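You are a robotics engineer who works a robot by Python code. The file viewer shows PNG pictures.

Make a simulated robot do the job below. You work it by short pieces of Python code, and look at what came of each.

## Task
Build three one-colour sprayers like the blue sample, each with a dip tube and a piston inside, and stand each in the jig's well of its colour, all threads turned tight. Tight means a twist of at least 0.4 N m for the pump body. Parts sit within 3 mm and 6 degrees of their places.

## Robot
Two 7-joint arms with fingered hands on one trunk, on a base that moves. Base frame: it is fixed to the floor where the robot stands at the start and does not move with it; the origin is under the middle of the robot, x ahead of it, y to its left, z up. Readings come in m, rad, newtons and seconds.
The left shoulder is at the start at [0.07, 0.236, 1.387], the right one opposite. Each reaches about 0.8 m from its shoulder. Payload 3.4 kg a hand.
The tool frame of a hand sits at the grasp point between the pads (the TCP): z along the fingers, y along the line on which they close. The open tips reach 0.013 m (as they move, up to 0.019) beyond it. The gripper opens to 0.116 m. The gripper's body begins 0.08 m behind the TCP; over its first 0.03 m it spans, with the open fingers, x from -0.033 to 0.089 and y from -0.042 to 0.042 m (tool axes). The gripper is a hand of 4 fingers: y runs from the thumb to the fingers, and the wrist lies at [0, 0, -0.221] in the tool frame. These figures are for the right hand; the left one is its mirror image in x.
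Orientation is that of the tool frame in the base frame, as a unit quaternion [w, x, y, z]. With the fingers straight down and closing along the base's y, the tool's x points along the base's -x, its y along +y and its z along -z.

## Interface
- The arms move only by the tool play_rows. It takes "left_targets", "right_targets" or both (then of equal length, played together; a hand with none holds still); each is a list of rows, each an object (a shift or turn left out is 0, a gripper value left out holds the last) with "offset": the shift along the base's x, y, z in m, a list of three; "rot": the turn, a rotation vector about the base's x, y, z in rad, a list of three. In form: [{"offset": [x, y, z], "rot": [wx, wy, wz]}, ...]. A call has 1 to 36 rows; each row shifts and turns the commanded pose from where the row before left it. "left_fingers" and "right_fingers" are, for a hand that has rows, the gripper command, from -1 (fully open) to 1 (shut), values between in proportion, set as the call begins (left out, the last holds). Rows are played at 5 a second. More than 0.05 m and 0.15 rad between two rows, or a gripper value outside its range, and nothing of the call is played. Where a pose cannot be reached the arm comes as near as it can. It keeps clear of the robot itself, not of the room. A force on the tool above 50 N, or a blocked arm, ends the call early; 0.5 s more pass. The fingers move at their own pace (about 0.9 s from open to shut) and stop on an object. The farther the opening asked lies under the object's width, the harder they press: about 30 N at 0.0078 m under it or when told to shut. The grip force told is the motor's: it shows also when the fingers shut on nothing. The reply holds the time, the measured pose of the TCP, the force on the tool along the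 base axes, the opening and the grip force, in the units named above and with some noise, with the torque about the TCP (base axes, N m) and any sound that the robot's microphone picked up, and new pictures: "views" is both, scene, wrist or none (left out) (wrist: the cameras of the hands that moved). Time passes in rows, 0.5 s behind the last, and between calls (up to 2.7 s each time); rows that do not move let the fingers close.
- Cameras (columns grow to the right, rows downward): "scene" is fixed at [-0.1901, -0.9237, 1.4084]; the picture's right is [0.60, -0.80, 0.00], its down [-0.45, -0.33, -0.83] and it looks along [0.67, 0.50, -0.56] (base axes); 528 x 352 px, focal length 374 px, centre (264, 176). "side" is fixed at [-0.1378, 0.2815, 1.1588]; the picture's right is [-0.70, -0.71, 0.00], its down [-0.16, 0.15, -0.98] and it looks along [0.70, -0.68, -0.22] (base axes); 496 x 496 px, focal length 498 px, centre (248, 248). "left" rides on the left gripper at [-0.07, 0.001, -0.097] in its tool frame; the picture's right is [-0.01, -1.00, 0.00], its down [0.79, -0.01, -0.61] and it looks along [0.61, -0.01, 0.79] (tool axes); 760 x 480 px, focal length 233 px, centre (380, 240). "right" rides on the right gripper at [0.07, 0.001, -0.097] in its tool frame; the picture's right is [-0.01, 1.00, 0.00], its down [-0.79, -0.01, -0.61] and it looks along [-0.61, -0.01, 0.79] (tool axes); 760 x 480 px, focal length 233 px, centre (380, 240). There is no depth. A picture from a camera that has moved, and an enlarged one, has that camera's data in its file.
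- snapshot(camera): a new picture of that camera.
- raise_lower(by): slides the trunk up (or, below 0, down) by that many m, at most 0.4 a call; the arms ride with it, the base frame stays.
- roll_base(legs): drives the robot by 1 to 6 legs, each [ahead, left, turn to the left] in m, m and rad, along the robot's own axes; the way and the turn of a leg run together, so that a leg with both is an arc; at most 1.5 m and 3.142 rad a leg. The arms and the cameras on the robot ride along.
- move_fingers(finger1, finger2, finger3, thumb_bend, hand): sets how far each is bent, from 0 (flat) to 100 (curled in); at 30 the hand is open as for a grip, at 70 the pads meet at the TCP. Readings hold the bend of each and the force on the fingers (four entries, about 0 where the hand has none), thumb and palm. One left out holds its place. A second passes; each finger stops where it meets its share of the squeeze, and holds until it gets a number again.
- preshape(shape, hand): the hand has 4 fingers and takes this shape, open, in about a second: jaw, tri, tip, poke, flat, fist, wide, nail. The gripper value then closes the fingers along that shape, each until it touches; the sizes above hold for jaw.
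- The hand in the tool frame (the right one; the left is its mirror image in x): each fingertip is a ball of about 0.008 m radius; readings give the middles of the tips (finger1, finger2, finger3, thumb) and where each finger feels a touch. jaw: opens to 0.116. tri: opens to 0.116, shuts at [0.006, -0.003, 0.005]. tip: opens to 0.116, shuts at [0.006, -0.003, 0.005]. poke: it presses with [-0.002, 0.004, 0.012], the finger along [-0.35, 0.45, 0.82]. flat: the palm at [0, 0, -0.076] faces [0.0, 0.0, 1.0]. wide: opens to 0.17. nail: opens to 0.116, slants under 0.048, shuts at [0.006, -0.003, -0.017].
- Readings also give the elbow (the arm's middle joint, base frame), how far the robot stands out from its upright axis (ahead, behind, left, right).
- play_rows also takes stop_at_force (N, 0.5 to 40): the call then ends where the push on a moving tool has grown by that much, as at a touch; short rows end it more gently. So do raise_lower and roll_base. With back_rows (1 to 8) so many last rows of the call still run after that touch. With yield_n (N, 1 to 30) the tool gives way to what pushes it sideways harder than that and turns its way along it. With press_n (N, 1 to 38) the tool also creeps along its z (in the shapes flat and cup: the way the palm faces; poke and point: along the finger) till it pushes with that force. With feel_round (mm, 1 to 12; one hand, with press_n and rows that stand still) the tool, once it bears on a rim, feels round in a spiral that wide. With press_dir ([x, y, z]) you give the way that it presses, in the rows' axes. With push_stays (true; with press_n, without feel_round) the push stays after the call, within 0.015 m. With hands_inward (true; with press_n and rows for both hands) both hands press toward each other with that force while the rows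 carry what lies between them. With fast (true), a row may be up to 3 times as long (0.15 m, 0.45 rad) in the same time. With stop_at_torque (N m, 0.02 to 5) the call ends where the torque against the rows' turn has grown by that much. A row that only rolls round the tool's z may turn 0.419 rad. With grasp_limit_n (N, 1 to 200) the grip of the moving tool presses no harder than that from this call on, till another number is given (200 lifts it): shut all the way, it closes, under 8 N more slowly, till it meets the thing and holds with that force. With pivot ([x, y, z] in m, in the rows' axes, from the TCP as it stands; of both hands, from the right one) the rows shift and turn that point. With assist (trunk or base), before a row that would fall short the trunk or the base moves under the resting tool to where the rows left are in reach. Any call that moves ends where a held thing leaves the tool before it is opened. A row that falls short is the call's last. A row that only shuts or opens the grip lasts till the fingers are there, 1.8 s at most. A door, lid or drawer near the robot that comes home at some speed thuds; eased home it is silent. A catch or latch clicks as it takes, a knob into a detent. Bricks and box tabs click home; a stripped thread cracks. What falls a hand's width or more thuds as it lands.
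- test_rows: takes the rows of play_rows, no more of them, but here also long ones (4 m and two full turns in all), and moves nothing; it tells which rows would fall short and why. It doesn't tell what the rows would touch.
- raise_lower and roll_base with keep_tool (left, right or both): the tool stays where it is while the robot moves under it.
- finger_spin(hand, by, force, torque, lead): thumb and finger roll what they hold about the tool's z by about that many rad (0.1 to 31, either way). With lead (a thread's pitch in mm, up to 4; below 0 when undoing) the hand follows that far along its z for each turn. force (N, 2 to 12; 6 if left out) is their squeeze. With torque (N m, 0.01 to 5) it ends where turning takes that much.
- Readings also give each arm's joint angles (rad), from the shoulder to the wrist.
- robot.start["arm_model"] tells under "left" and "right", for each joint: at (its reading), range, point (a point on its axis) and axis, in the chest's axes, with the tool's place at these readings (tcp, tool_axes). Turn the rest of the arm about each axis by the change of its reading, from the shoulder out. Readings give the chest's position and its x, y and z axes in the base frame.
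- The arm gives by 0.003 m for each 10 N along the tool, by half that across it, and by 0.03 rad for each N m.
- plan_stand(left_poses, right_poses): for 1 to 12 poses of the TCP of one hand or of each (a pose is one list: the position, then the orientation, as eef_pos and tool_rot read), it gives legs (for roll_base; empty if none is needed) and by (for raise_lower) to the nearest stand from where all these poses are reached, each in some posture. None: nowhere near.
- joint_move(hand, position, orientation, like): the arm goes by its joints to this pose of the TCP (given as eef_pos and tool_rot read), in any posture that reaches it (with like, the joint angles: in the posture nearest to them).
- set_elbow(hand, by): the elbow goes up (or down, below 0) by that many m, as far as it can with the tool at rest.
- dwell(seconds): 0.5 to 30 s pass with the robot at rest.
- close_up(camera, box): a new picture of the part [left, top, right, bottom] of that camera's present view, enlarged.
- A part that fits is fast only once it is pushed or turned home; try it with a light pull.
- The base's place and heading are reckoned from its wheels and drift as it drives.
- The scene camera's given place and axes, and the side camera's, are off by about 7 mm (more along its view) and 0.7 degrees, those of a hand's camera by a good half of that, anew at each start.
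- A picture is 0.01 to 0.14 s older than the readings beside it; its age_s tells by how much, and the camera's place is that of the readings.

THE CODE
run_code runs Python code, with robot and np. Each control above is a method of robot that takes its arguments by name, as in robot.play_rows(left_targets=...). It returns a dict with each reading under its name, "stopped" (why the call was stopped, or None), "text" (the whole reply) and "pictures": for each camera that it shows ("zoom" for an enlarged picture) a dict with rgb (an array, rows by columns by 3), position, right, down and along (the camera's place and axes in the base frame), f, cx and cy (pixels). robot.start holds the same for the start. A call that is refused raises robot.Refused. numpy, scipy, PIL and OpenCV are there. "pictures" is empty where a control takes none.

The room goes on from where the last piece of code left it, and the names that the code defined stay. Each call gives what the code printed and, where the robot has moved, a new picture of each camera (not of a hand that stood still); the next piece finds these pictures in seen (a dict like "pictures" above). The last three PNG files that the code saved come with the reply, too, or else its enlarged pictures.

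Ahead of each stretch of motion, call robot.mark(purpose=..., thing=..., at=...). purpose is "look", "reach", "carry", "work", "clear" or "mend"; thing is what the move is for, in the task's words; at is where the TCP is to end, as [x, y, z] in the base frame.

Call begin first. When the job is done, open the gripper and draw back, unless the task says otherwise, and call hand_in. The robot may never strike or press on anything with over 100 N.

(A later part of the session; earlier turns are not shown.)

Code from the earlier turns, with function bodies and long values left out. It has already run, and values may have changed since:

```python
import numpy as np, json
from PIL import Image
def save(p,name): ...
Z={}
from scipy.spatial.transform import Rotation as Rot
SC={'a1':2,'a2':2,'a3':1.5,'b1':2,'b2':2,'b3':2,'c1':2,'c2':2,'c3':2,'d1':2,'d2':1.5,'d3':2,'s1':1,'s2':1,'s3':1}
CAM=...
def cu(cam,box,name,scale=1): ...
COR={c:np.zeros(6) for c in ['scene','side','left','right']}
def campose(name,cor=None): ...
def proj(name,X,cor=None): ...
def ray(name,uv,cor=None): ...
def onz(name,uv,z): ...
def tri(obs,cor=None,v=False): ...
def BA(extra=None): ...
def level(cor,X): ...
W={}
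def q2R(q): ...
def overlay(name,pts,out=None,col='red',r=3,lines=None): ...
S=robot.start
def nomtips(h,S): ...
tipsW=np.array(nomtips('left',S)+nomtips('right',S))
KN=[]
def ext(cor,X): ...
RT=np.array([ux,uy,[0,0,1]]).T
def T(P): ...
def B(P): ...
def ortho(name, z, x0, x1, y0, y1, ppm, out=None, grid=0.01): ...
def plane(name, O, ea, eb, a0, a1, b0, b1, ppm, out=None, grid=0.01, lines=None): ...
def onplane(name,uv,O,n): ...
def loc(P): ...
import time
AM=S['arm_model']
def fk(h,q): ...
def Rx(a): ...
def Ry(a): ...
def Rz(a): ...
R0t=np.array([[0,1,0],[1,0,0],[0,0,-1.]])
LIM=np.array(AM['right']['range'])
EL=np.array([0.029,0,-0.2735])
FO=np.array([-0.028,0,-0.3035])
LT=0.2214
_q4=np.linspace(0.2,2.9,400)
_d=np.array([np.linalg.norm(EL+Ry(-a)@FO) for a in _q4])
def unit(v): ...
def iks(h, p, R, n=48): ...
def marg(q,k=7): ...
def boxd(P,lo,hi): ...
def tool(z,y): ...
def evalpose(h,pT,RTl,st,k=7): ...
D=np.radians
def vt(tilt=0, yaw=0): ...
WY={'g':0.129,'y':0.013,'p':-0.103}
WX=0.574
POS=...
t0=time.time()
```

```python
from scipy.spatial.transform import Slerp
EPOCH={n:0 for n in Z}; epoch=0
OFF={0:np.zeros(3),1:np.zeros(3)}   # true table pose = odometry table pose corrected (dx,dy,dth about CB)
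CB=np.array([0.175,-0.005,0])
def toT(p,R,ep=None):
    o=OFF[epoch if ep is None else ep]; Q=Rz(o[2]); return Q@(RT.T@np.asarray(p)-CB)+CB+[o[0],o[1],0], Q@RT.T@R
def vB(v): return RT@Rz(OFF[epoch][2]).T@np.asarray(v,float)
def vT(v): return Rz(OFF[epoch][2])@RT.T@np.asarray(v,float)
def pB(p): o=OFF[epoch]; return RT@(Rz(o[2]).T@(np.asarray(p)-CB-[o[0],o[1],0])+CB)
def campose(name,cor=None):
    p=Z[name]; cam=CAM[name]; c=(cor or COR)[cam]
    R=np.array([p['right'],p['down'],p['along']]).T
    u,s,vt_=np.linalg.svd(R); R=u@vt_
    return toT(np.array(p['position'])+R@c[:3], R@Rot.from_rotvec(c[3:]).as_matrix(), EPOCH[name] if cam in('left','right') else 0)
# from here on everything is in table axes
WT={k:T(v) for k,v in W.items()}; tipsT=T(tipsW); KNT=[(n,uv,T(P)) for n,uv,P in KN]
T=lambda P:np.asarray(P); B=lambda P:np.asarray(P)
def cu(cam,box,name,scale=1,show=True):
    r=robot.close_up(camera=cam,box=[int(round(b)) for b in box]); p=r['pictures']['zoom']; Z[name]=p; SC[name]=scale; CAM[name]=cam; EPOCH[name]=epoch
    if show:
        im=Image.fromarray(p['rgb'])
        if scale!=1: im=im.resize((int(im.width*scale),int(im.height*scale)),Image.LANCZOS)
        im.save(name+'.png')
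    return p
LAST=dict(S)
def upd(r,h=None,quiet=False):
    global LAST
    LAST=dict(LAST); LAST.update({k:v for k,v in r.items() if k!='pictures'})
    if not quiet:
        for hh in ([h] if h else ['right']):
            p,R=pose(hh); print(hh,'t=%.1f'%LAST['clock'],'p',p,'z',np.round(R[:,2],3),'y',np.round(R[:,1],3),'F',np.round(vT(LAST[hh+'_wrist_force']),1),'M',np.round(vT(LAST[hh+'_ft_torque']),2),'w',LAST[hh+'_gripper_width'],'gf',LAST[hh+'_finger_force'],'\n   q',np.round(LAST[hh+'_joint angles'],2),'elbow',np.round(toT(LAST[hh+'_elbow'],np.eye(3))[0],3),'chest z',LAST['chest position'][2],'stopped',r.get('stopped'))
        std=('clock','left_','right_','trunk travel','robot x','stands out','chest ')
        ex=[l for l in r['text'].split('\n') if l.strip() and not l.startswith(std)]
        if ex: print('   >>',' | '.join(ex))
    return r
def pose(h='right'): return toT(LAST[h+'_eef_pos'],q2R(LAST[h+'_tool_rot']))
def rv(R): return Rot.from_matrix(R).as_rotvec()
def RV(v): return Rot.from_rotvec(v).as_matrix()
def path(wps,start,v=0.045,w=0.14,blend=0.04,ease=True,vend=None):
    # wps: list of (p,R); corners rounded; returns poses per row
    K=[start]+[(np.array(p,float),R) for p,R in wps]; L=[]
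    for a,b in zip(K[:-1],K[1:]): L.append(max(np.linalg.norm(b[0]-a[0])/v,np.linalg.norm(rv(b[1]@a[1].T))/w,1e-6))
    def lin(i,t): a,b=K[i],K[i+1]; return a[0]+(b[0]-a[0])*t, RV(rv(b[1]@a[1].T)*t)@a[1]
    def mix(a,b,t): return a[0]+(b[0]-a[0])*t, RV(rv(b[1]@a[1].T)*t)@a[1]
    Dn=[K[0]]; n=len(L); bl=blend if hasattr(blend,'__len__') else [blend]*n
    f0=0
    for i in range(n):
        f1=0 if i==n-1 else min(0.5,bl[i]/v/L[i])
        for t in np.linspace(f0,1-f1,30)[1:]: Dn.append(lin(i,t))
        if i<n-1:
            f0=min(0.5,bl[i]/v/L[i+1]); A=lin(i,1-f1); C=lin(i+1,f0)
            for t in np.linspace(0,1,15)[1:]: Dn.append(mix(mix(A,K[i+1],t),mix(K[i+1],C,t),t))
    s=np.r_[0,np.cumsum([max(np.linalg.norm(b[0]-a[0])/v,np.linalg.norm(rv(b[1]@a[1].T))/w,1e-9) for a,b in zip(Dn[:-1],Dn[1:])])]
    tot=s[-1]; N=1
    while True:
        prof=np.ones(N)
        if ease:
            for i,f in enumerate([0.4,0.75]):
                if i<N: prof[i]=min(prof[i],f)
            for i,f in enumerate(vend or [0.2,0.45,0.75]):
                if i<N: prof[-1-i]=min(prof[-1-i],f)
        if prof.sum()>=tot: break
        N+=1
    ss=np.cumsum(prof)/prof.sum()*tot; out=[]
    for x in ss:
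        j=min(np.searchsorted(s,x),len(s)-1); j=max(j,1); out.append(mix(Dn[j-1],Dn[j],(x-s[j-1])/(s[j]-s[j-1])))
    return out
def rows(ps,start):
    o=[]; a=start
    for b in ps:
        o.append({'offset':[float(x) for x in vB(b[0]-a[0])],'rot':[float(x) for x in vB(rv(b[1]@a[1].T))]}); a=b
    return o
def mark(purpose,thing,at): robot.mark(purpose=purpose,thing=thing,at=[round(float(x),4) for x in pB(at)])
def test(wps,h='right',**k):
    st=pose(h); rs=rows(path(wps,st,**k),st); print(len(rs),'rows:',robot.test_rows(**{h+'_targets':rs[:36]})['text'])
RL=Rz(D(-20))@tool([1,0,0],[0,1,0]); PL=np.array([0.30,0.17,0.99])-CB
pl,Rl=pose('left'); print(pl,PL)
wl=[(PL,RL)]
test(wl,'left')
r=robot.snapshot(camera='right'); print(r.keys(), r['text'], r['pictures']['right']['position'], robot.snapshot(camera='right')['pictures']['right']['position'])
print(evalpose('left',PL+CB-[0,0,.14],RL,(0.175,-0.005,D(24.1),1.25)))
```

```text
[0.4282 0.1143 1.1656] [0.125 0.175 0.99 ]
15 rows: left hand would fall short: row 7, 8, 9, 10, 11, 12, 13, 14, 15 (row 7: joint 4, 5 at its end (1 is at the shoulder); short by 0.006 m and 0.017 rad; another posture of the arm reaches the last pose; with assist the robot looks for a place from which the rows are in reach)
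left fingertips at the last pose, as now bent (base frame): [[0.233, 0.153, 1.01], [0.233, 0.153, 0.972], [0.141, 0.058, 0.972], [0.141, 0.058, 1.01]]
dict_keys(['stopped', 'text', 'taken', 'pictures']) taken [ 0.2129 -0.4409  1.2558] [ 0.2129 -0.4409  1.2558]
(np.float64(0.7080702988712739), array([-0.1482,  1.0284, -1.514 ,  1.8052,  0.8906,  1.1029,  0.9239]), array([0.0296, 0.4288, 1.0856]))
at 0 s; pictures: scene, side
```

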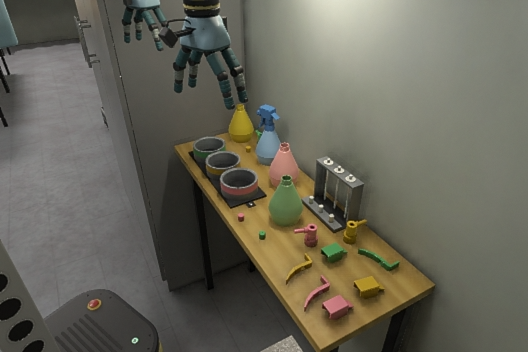

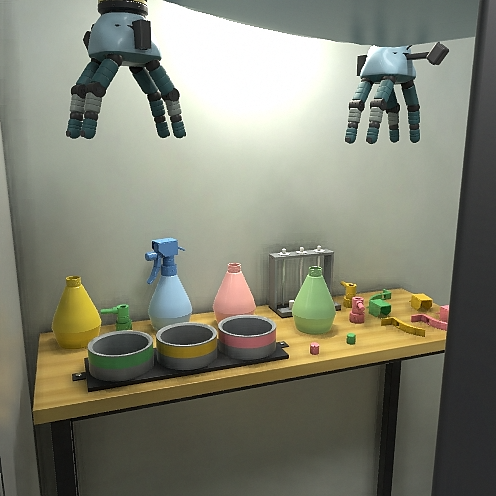

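```python
def chest():
    return toT(LAST['chest position'],np.array(LAST['chest axes']).T)
def sols(h,p,R,n=36,mm=0.15):
    c,Rc=chest(); return [(q,Rc@e+c) for q,e,w in iks(h,Rc.T@(np.array(p)-c),Rc.T@R,n) if marg(q)>mm]
def fkT(h,q):
    c,Rc=chest(); p,R,pts,_=fk(h,q); return Rc@p+c,Rc@R,pts@Rc.T+c
for q,e in sols('left',PL,RL): print(np.round(q,2),np.round(e,3))
def R2q(R):
    x=Rot.from_matrix(RT@Rz(OFF[epoch][2]).T@R).as_quat(); return [float(x[3]),float(x[0]),float(x[1]),float(x[2])]
for via in [(0.33,0.15,0.95),(0.36,0.1,0.95),(0.36,0.22,0.95)]:
  for f in [0.3,0.6,0.9]:
    print(via,f,end=' '); test([(via,RV(rv(RL@Rl.T)*f)@Rl),(PL,RL)],'left',blend=0.1)
```

```text
[-0.94  0.67 -0.45  1.81  0.02  0.86  1.54] [-0.248  0.319  1.237]
[-0.85  0.79 -0.61  1.81  0.24  0.87  1.37] [-0.232  0.351  1.236]
[-0.71  0.9  -0.82  1.81 -2.68 -0.92 -1.93] [-0.211  0.381  1.234]
[-0.71  0.9  -0.82  1.81  0.46  0.92  1.21] [-0.211  0.381  1.234]
[ 2.44  2.24  2.33  1.81 -2.68 -0.92 -1.93] [-0.211  0.381  1.234]
[2.44 2.24 2.33 1.81 0.46 0.92 1.21] [-0.211  0.381  1.234]
[-0.51  0.99 -1.08  1.81 -2.49 -0.99 -2.07] [-0.185  0.406  1.232]
[-0.51  0.99 -1.08  1.81  0.65  0.99  1.07] [-0.185  0.406  1.232]
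[ 2.63  2.16  2.06  1.81 -2.49 -0.99 -2.07] [-0.185  0.406  1.232]
[2.63 2.16 2.06 1.81 0.65 0.99 1.07] [-0.185  0.406  1.232]
[-0.25  1.03 -1.39  1.81 -2.31 -1.08 -2.18] [-0.155  0.427  1.228]
[-0.25  1.03 -1.39  1.81  0.83  1.08  0.96] [-0.155  0.427  1.228]
[ 0.03  1.03 -1.73  1.81 -2.16 -1.18 -2.27] [-0.122  0.442  1.224]
[ 0.03  1.03 -1.73  1.81  0.98  1.18  0.87] [-0.122  0.442  1.224]
[ 0.29  0.99 -2.05  1.81 -2.02 -1.29 -2.34] [-0.087  0.451  1.22 ]
[ 0.29  0.99 -2.05  1.81  1.12  1.29  0.8 ] [-0.087  0.451  1.22 ]
[ 0.49  0.91 -2.31  1.81 -1.89 -1.41 -2.39] [-0.051  0.453  1.216]
[ 0.49  0.91 -2.31  1.81  1.25  1.41  0.75] [-0.051  0.453  1.216]
(0.33, 0.15, 0.95) 0.3 16 rows: left hand would fall short: row 7, 8, 9, 10, 11, 12, 13, 14, 15, 16 (row 7: joint 5 at its end (1 is at the shoulder); short by 0.014 m and 0.07 rad; another posture of the arm reaches the last pose; with assist the robot looks for a place from which the rows are in reach)
left fingertips at the last pose, as now bent (base frame): [[0.234, 0.153, 1.01], [0.234, 0.153, 0.972], [0.142, 0.058, 0.972], [0.142, 0.058, 1.01]]
(0.33, 0.15, 0.95) 0.6 15 rows: left hand would fall short: row 7, 8, 9, 10, 11, 12, 13, 14, 15 (row 7: joint 5 at its end (1 is at the shoulder); short by 0.018 m and 0.087 rad; another posture of the arm reaches the last pose; with assist the robot looks for a place from which the rows are in reach)
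left fingertips at the last pose, as now bent (base frame): [[0.234, 0.153, 1.01], [0.234, 0.153, 0.972], [0.141, 0.058, 0.972], [0.141, 0.058, 1.01]]
(0.33, 0.15, 0.95) 0.9 18 rows: left hand would fall short: row 8, 9, 10, 11, 12, 13, 14, 15, 17 (row 8: joint 5 at its end (1 is at the shoulder); short by 0.018 m and 0.122 rad; another posture of the arm reaches the last pose; with assist the robot looks for a place from which the rows are in reach)
left fingertips at the last pose, as now bent (base frame): [[0.234, 0.153, 1.01], [0.234, 0.153, 0.972], [0.142, 0.058, 0.972], [0.142, 0.058, 1.01]]
(0.36, 0.1, 0.95) 0.3 16 rows: left hand would fall short: row 8, 9, 10, 11, 12, 13, 14, 15, 16 (row 8: joint 3, 5 at its end (1 is at the shoulder); short by 0.022 m and 0.105 rad; another posture of the arm reaches the last pose; with assist the robot looks for a place from which the rows are in reach)
left fingertips at the last pose, as now bent (base frame): [[0.234, 0.153, 1.01], [0.234, 0.153, 0.972], [0.142, 0.058, 0.972], [0.142, 0.058, 1.01]]
(0.36, 0.1, 0.95) 0.6 16 rows: left hand would fall short: row 8, 9, 10, 11, 12, 13, 14, 15, 16 (row 8: joint 3, 5 at its end (1 is at the shoulder); short by 0.017 m and 0.087 rad; another posture of the arm reaches the last pose; with assist the robot looks for a place from which the rows are in reach)
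left fingertips at the last pose, as now bent (base frame): [[0.233, 0.153, 1.01], [0.233, 0.153, 0.972], [0.141, 0.058, 0.972], [0.141, 0.058, 1.01]]
(0.36, 0.1, 0.95) 0.9 19 rows: left hand would fall short: row 8, 9, 10, 11, 12, 13, 14, 15, 16, 17, 19 (row 8: joint 5 at its end (1 is at the shoulder); short by 0.007 m and 0.052 rad; another posture of the arm reaches the last pose; with assist the robot looks for a place from which the rows are in reach)
left fingertips at the last pose, as now bent (base frame): [[0.234, 0.153, 1.01], [0.234, 0.153, 0.972], [0.142, 0.058, 0.972], [0.142, 0.058, 1.01]]
(0.36, 0.22, 0.95) 0.3 17 rows: left hand would fall short: row 8, 9, 10, 11, 12, 13, 14, 15, 16, 17 (row 8: joint 5 at its end (1 is at the shoulder); short by 0.023 m and 0.122 rad; another posture of the arm reaches the last pose; with assist the robot looks for a place from which the rows are in reach)
left fingertips at the last pose, as now bent (base frame): [[0.234, 0.153, 1.01], [0.234, 0.153, 0.972], [0.142, 0.058, 0.972], [0.142, 0.058, 1.01]]
(0.36, 0.22, 0.95) 0.6 15 rows: left hand would fall short: row 7, 8, 9, 10, 11, 12, 13, 14, 15 (row 7: joint 5 at its end (1 is at the shoulder); short by 0.028 m and 0.122 rad; another posture of the arm reaches the last pose; with assist the robot looks for a place from which the rows are in reach)
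left fingertips at the last pose, as now bent (base frame): [[0.234, 0.153, 1.01], [0.234, 0.153, 0.972], [0.142, 0.058, 0.972], [0.142, 0.058, 1.01]]
(0.36, 0.22, 0.95) 0.9 18 rows: left hand would fall short: row 7, 8, 9, 10, 11, 12, 13, 14, 15, 16, 17, 18 (row 7: joint 5 at its end (1 is at the shoulder); short by 0.006 m and 0.035 rad; another posture of the arm reaches the last pose; with assist the robot looks for a place from which the rows are in reach)
left fingertips at the last pose, as now bent (base frame): [[0.234, 0.152, 1.01], [0.234, 0.152, 0.972], [0.142, 0.058, 0.972], [0.142, 0.058, 1.01]]
at 0 s; pictures: scene, side
```

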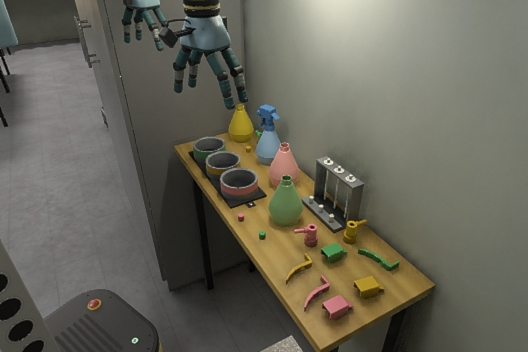

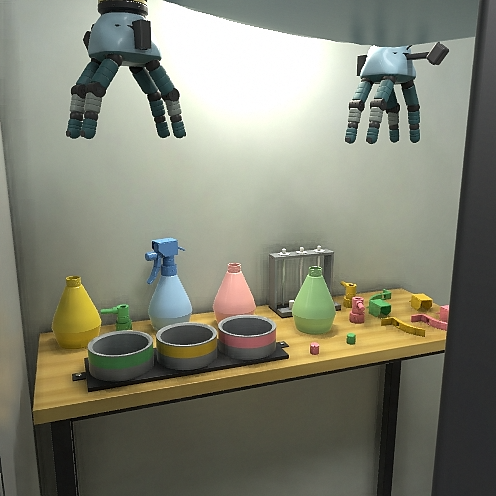

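```python
q0=np.array(LAST['left_joint angles'])
for q1 in [np.array([-0.25,1.03,-1.39,1.81,0.83,1.08,0.96]),np.array([-0.25,1.03,-1.39,1.81,-2.31,-1.08,-2.18])]:
    for t in np.linspace(0,1,8):
        p,R,pts=fkT('left',q0+(q1-q0)*t); print(np.round(p,3),'elbow',np.round(pts[3],3),'wrist',np.round(pts[5],3))
    print()
```

```text
[0.425 0.113 1.167] elbow [0.223 0.339 1.358] wrist [0.425 0.113 1.389]
[0.327 0.079 1.11 ] elbow [0.193 0.368 1.294] wrist [0.417 0.162 1.295]
[0.246 0.048 1.109] elbow [0.146 0.389 1.238] wrist [0.381 0.199 1.199]
[0.202 0.037 1.134] elbow [0.085 0.402 1.198] wrist [0.317 0.225 1.112]
[0.194 0.052 1.151] elbow [0.018 0.411 1.176] wrist [0.232 0.241 1.042]
[0.199 0.088 1.132] elbow [-0.049  0.416  1.176] wrist [0.131 0.248 0.996]
[0.186 0.134 1.073] elbow [-0.109  0.422  1.194] wrist [0.024 0.251 0.978]
[0.127 0.178 0.991] elbow [-0.155  0.429  1.227] wrist [-0.082  0.253  0.989]

[0.425 0.113 1.167] elbow [0.223 0.339 1.358] wrist [0.425 0.113 1.389]
[0.442 0.091 1.086] elbow [0.193 0.368 1.294] wrist [0.417 0.161 1.295]
[0.441 0.081 1.021] elbow [0.146 0.389 1.238] wrist [0.381 0.199 1.199]
[0.418 0.085 0.972] elbow [0.085 0.402 1.198] wrist [0.317 0.225 1.112]
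[0.371 0.101 0.94 ] elbow [0.018 0.411 1.176] wrist [0.232 0.241 1.042]
[0.302 0.124 0.931] elbow [-0.049  0.416  1.176] wrist [0.131 0.248 0.996]
[0.218 0.15  0.948] elbow [-0.109  0.422  1.194] wrist [0.024 0.251 0.978]
[0.127 0.179 0.991] elbow [-0.155  0.429  1.227] wrist [-0.082  0.253  0.989]
at 0 s; pictures: none, as the robot has not moved
```

```python
def armclear(h,q):
    p,R,pts=fkT(h,q); t=np.linspace(0,1,30)[:,None]
    P=np.r_[pts[1]+(pts[3]-pts[1])*t,pts[3]+(pts[5]-pts[3])*t,pts[5]+(p-pts[5])*t]
    return boxd(P,[0.345,0.29,0],[0.9,1,2]).min(),p
print(armclear('left',q0))
for yaw,pit,P in [(-20,0,(0.30,0.17,0.99)),(0,0,(0.30,0.17,0.99)),(0,0,(0.30,0.17,0.95)),(-10,20,(0.30,0.17,0.95)),(0,20,(0.30,0.17,0.93)),(0,0,(0.28,0.15,0.95))]:
    R=Rz(D(yaw))@Ry(D(pit))@tool([1,0,0],[0,1,0]); p=np.array(P)-CB; o=[]
    for q,e in sols('left',p,R):
        if q[0]>1.5: continue
        cs=[armclear('left',q0+(q-q0)*t) for t in np.linspace(0,1,15)]
        o.append((min(c for c,_ in cs),min(pp[2] for _,pp in cs)-p[2],q,e))
    o.sort(key=lambda a:-a[0]); print(yaw,pit,P)
    for a in o[:5]: print('   %.3f %.3f'%a[:2],np.round(a[2],2),np.round(a[3],2))
```

```text
(np.float64(0.058048633117045306), array([0.4254, 0.1134, 1.1672]))
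-20 0 (0.3, 0.17, 0.99)
   0.055 0.000 [-0.94  0.67 -0.45  1.81  0.02  0.86  1.54] [-0.25  0.32  1.24]
   0.053 0.000 [-0.85  0.79 -0.61  1.81  0.24  0.87  1.37] [-0.23  0.35  1.24]
   0.050 -0.064 [-0.71  0.9  -0.82  1.81 -2.68 -0.92 -1.93] [-0.21  0.38  1.23]
   0.050 0.000 [-0.71  0.9  -0.82  1.81  0.46  0.92  1.21] [-0.21  0.38  1.23]
   0.049 -0.053 [ 0.49  0.91 -2.31  1.81 -1.89 -1.41 -2.39] [-0.05  0.45  1.22]
0 0 (0.3, 0.17, 0.99)
   0.058 0.000 [-0.97  0.53 -0.57  1.78  0.38  0.94  1.13] [-0.25  0.28  1.23]
   0.056 -0.046 [-0.87  0.64 -0.73  1.78 -2.57 -1.   -2.15] [-0.24  0.31  1.22]
   0.056 0.000 [-0.87  0.64 -0.73  1.78  0.57  1.    0.99] [-0.24  0.31  1.22]
   0.056 -0.018 [ 0.4   0.68 -2.35  1.78 -1.6  -1.78 -2.58] [-0.03  0.41  1.17]
   0.056 -0.000 [ 0.4   0.68 -2.35  1.78  1.54  1.78  0.57] [-0.03  0.41  1.17]
0 0 (0.3, 0.17, 0.95)
   0.058 0.000 [-0.97  0.24 -0.34  1.58 -0.04  0.98  1.45] [-0.24  0.21  1.22]
   0.058 0.000 [-0.92  0.36 -0.47  1.58  0.17  0.99  1.31] [-0.24  0.24  1.21]
   0.057 0.000 [-0.84  0.47 -0.62  1.58  0.37  1.02  1.17] [-0.23  0.27  1.2 ]
   0.055 -0.036 [-0.75  0.57 -0.78  1.58 -2.58 -1.07 -2.09] [-0.22  0.3   1.2 ]
   0.055 -0.017 [ 0.33  0.6  -2.3   1.58 -1.57 -1.77 -2.47] [-0.04  0.39  1.16]
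-10 20 (0.3, 0.17, 0.95)
   0.057 -0.029 [-0.99  0.72 -0.55  1.97 -2.49 -0.5  -2.19] [-0.25  0.33  1.25]
   0.057 0.000 [-0.99  0.72 -0.55  1.97  0.65  0.5   0.95] [-0.25  0.33  1.25]
   0.055 -0.026 [-0.86  0.84 -0.73  1.97 -2.23 -0.6  -2.38] [-0.23  0.36  1.24]
   0.055 0.000 [-0.86  0.84 -0.73  1.97  0.92  0.6   0.76] [-0.23  0.36  1.24]
   0.054 -0.005 [ 0.56  0.84 -2.41  1.97 -1.41 -1.4  -2.61] [-0.03  0.45  1.21]
0 20 (0.3, 0.17, 0.93)
   0.058 -0.016 [-0.95  0.58 -0.6   1.86 -2.38 -0.62 -2.31] [-0.25  0.29  1.23]
   0.058 0.000 [-0.95  0.58 -0.6   1.86  0.77  0.62  0.83] [-0.25  0.29  1.23]
   0.056 -0.002 [ 0.49  0.67 -2.41  1.86 -1.25 -1.62 -2.57] [-0.01  0.42  1.18]
   0.056 -0.000 [ 0.49  0.67 -2.41  1.86  1.89  1.62  0.57] [-0.01  0.42  1.18]
   0.056 -0.014 [-0.84  0.69 -0.77  1.86 -2.15 -0.72 -2.45] [-0.24  0.32  1.22]
0 0 (0.28, 0.15, 0.95)
   0.058 0.000 [-0.96  0.33 -0.48  1.54  0.14  1.04  1.29] [-0.25  0.23  1.22]
   0.057 0.000 [-0.88  0.44 -0.63  1.54  0.33  1.07  1.16] [-0.24  0.26  1.21]
   0.056 -0.041 [-0.79  0.54 -0.79  1.54 -2.63 -1.12 -2.1 ] [-0.23  0.29  1.2 ]
   0.056 0.000 [-0.79  0.54 -0.79  1.54  0.52  1.12  1.04] [-0.23  0.29  1.2 ]
   0.055 -0.021 [ 0.24  0.58 -2.27  1.54 -1.61 -1.79 -2.5 ] [-0.05  0.38  1.15]
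at 0 s; pictures: none, as the robot has not moved
```

```python
RL=tool([1,0,0],[0,1,0]); PL=np.array([0.30,0.17,0.99])-CB
mark('reach','bottle',PL)
r=robot.joint_move(hand='left',position=[float(x) for x in pB(PL)],orientation=R2q(RL),like=[-0.84,0.67,-0.78,1.78,0.62,1.02,0.95]); upd(r,'left'); print(r['text'])
```

```text
left t=3.5 p [0.1253 0.1734 0.9897] z [ 1.    -0.002 -0.001] y [ 0.002  1.    -0.002] F [-0.6 -0.4 -0.6] M [0.   0.   0.02] w 0.1157 gf 0.2 
   q [-0.82  0.68 -0.79  1.79  0.64  1.02  0.94] elbow [-0.235  0.324  1.218] chest z 1.3863 stopped None
clock: 3.5
left_eef_pos: [0.1852, 0.107, 0.9897]
left_tool_rot: [0.691, 0.148, 0.692, -0.149]
left_wrist_force: [-0.7, -0.1, -0.6]
left_ft_torque: [0.0, 0.0, 0.02]
left_gripper_width: 0.1157
left_finger_force: 0.2
left_shape: jaw
left_bend: [30.0, 30.0, 30.0, 30.0]
left_finger forces: [0.0, 0.0, 0.0, 0.0, 0.1, 0.0]
left_fingertips: [[-0.0189, 0.0662, 0.0045], [0.0185, 0.066, 0.0048], [0.0186, -0.0656, 0.0053], [-0.0198, -0.0653, 0.0047]]
left_joint angles: [-0.824, 0.675, -0.792, 1.787, 0.639, 1.018, 0.937]
left_elbow: [-0.0815, 0.3921, 1.2182]
right_eef_pos: [0.2824, -0.4389, 1.1589]
right_tool_rot: [-0.001, -0.001, 1.0, 0.001]
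right_wrist_force: [-0.6, 0.5, 0.4]
right_ft_torque: [0.0, 0.0, -0.01]
right_gripper_width: 0.1161
right_finger_force: 0.2
right_shape: jaw
right_bend: [30.0, 30.0, 30.0, 30.0]
right_finger forces: [0.0, 0.0, 0.0, 0.0, 0.0, 0.0]
right_fingertips: [[0.0189, 0.0657, 0.0053], [-0.0189, 0.0667, 0.0048], [-0.019, -0.0665, 0.0053], [0.019, -0.0661, 0.0054]]
right_joint angles: [1.319, 2.002, -1.401, 2.283, -1.529, 1.459, 1.857]
right_elbow: [-0.018, -0.4962, 1.4134]
trunk travel left (down, up): [-0.894, 0.046]
robot x, y, heading: [0.0024, 0.0008, 0.004]
stands out: [0.327, 0.263, 0.467, 0.557]
chest position: [0.0004, -0.0014, 1.3863]
chest axes: [[1.0, 0.0, 0.0002], [0.0, 1.0, 0.0008], [-0.0002, -0.0008, 1.0]]
at 3 s; pictures: scene, left, side
```

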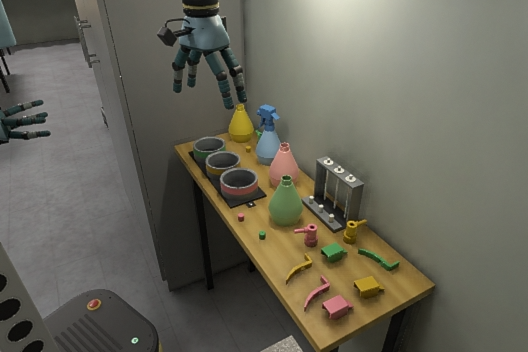

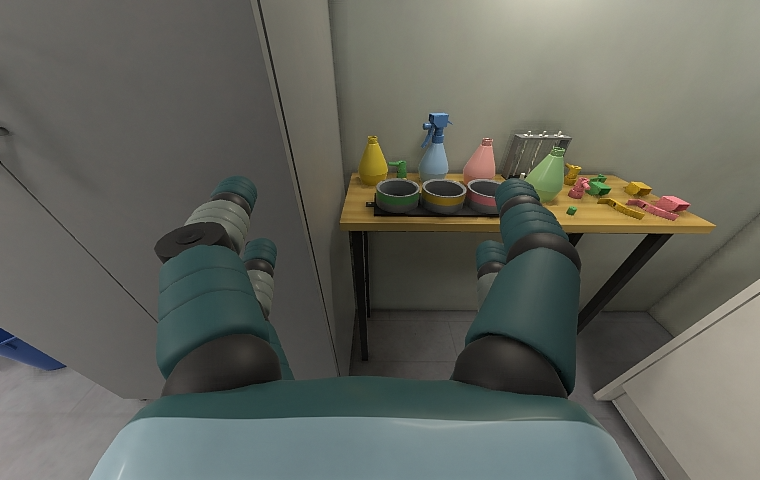

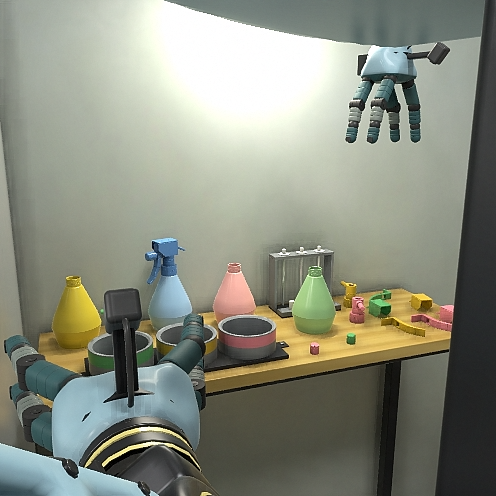

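```python
for i,x in enumerate([190,260,330,400]): cu('side',[x,240,x+83,323],'S%d'%i,2,show=False); cu('side',[x,285,x+83,368],'Sb%d'%i,2,show=False)
for i,(x,y) in enumerate([(215,95),(245,130),(290,150),(225,195),(285,205),(330,215),(275,250),(305,270),(185,125),(205,155)]): cu('scene',[x,y,x+88,y+59],'C%d'%i,2,show=False)
cu('left',[350,100,550,226],'L0',2,show=False); cu('left',[500,110,700,236],'L1',2,show=False)
d=RT@CB; print(d)
mark('reach','green bottle',[0.613,-0.289,1.03])
r=robot.roll_base(legs=[[float(d[0]),float(d[1]),0.0]]); epoch=1; upd(r); print(r['robot x, y, heading'],r['stands out'])
r=robot.raise_lower(by=-0.13); upd(r); upd(r,'left')
```

```text
[ 0.1577 -0.0761  0.    ]
right t=5.8 p [ 0.6194 -0.2883  1.159 ] z [-0.004  0.    -1.   ] y [-0.414  0.91   0.002] F [ 0.2 -0.5  0. ] M [-0.02  0.01  0.  ] w 0.1161 gf 0.1 
   q [ 1.32  2.   -1.4   2.28 -1.53  1.46  1.86] elbow [ 0.37  -0.465  1.413] chest z 1.387 stopped None
[0.1632, -0.0772, -0.0] [0.326, 0.263, 0.467, 0.557]
right t=8.0 p [ 0.6214 -0.289   1.028 ] z [-0.004  0.    -1.   ] y [-0.414  0.91   0.002] F [0.5 0.2 0.5] M [0.01 0.   0.01] w 0.1161 gf 0.0 
   q [ 1.32  2.   -1.4   2.28 -1.53  1.46  1.86] elbow [ 0.371 -0.465  1.283] chest z 1.2568 stopped None
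left t=8.0 p [0.3057 0.1696 0.8604] z [ 1.    -0.002 -0.002] y [ 0.002  1.    -0.002] F [0.8 0.4 0.1] M [ 0.01  0.   -0.04] w 0.1157 gf 0.0 
   q [-0.83  0.68 -0.79  1.79  0.64  1.02  0.93] elbow [-0.054  0.319  1.088] chest z 1.2568 stopped None
at 8 s; pictures: scene, right, left, side, 066_zoom.png, 067_zoom.png, 068_zoom.png
```

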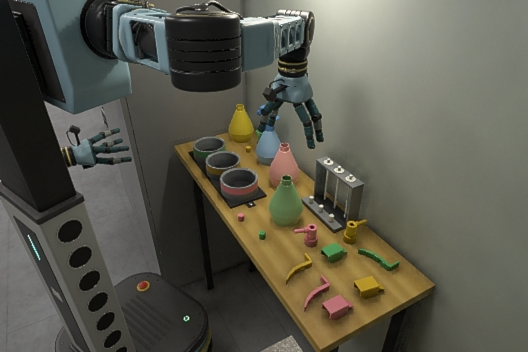

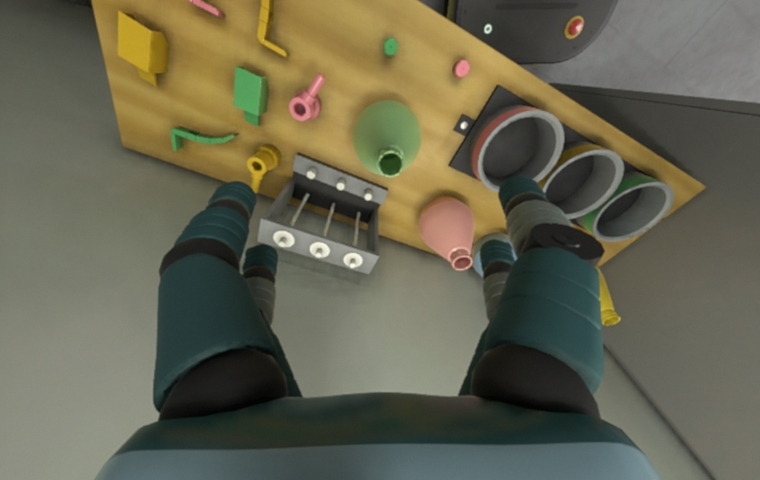

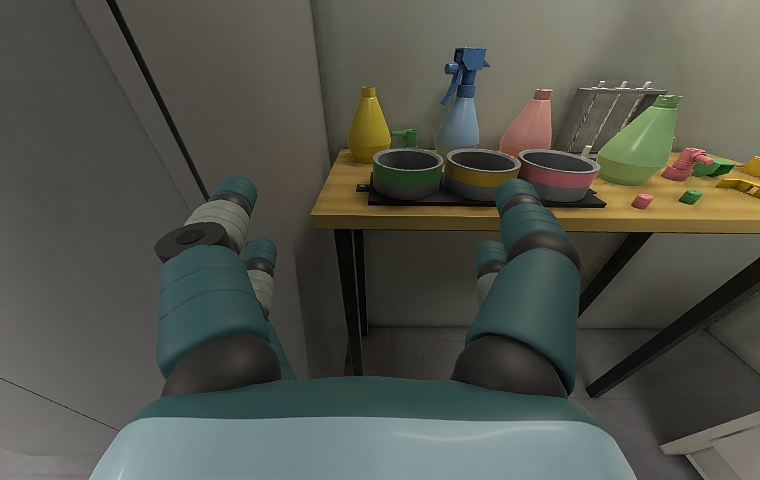

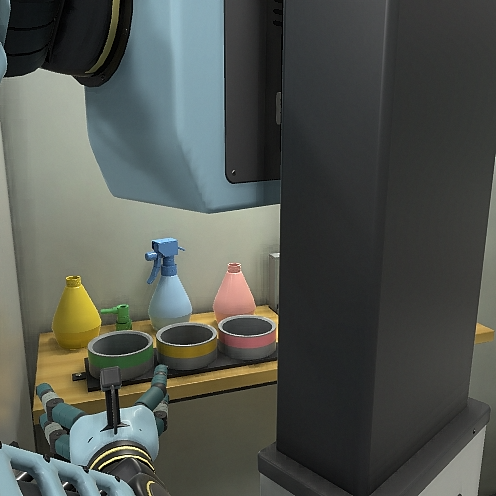

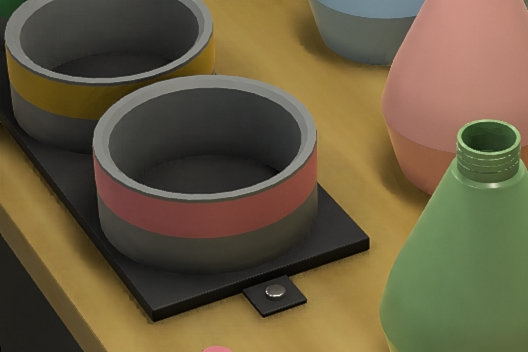

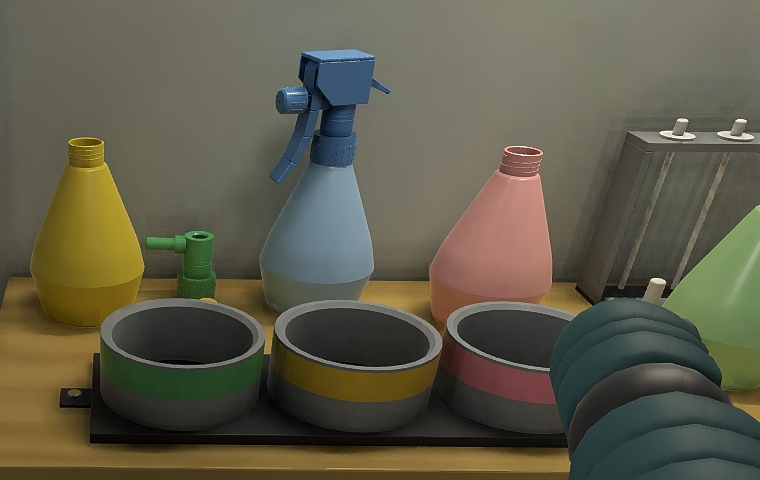

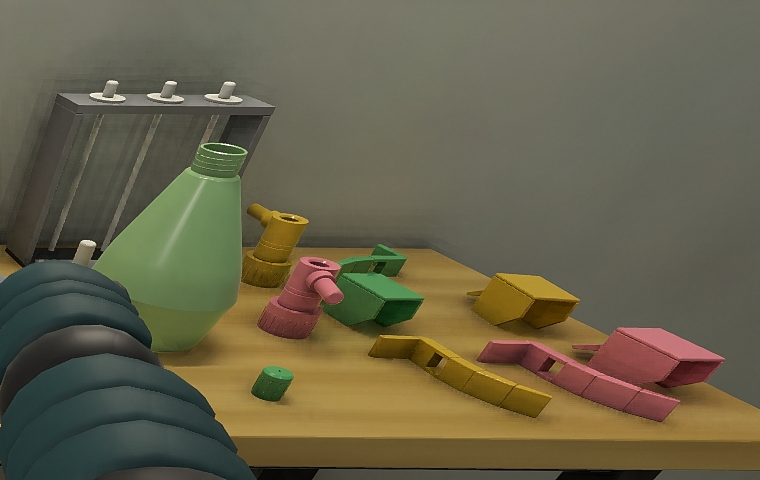

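```python
cu('right',[225,20,485,185],'m1',2); overlay('m1',list(WT.values()),r=5)
cu('right',[255,150,505,300],'m2',2); overlay('m2',list(WT.values()),r=5)
cu('right',[480,70,720,230],'m3',1.5); overlay('m3',list(WT.values()),r=5)
```

```text
at 8 s; pictures: m1.png, m2.png, m3.png
```

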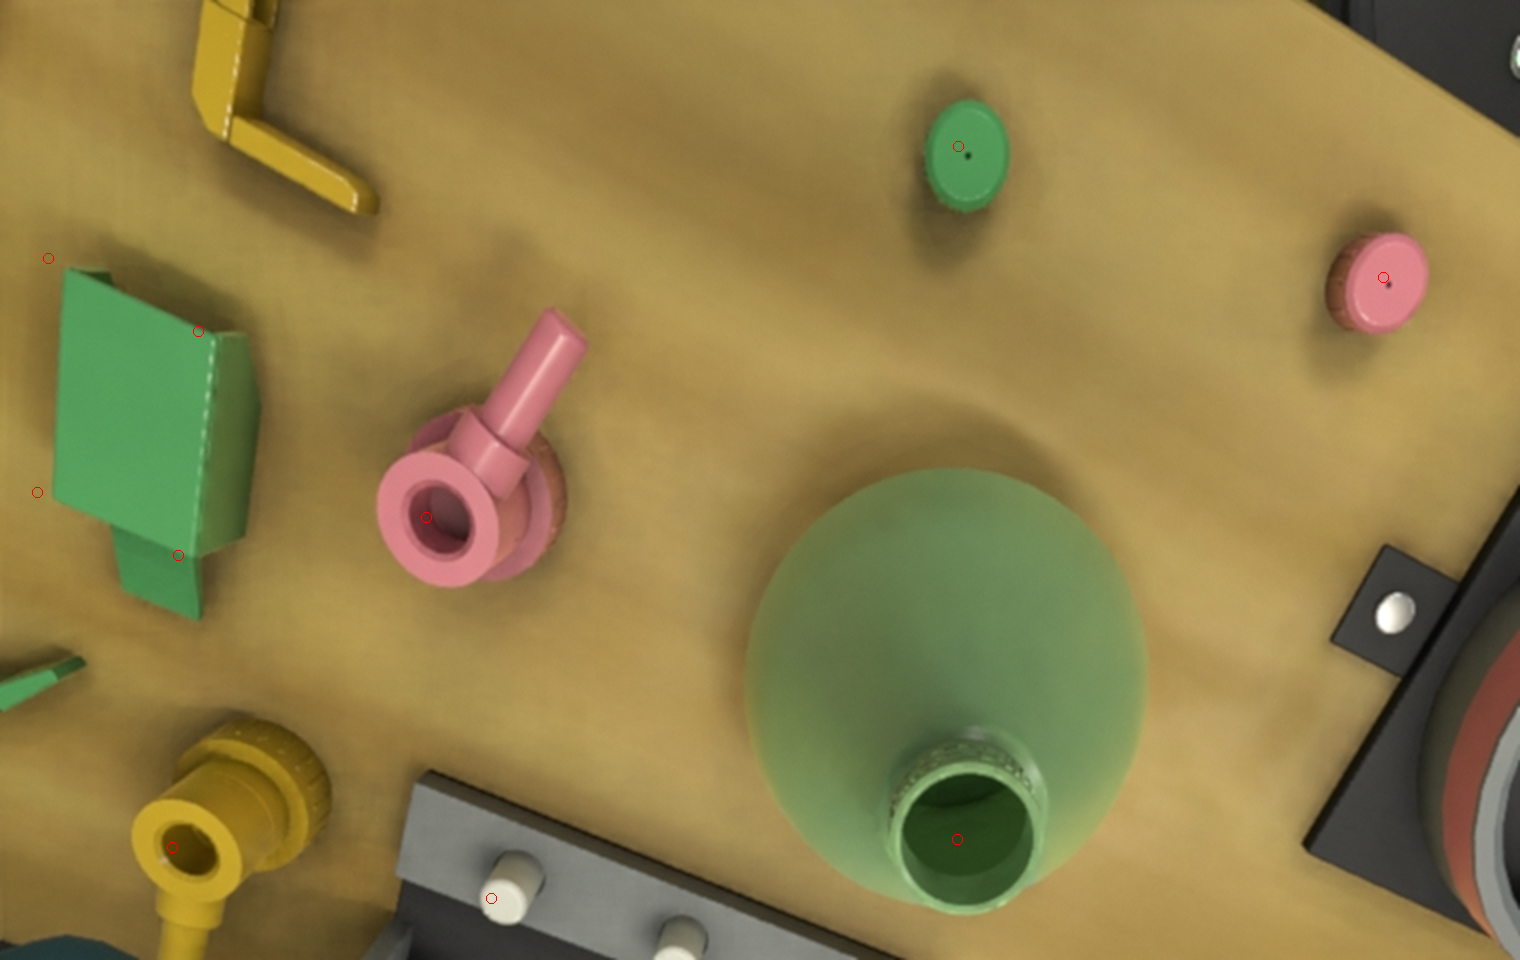

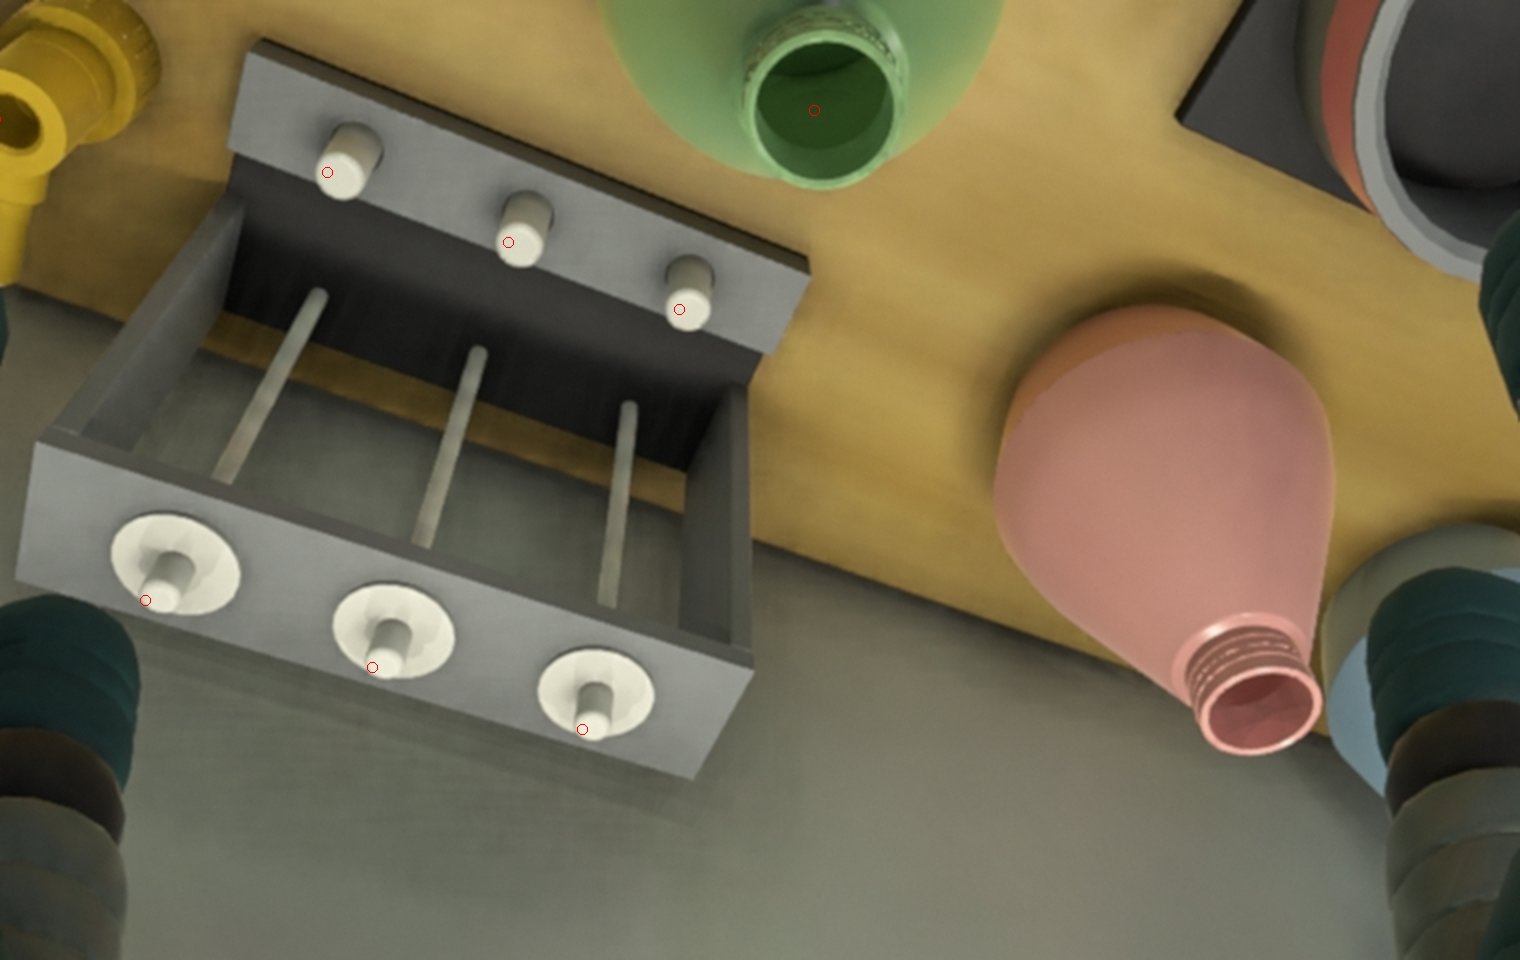

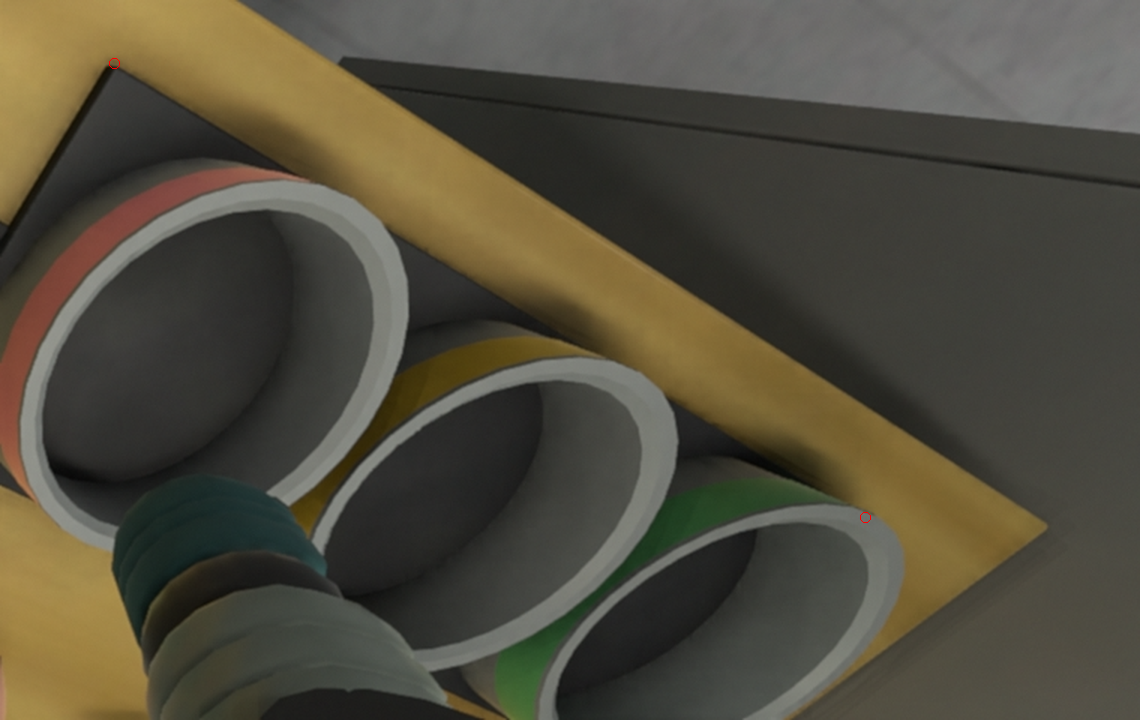

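```python
cu('left',[330,35,570,187],'n1',2); overlay('n1',list(WT.values()),r=5)
def tipsT_(h):
    p,R=pose(h); return np.array([p+R@np.array(t) for t in LAST[h+'_fingertips']])
TR1=tipsT_('right'); TL1=tipsT_('left')
cu('scene',[245,90,345,157],'n2',2); overlay('n2',TR1,r=3)
cu('scene',[55,115,155,182],'n3',2); overlay('n3',TL1,r=3)
```

```text
at 8 s; pictures: n1.png, n2.png, n3.png
```

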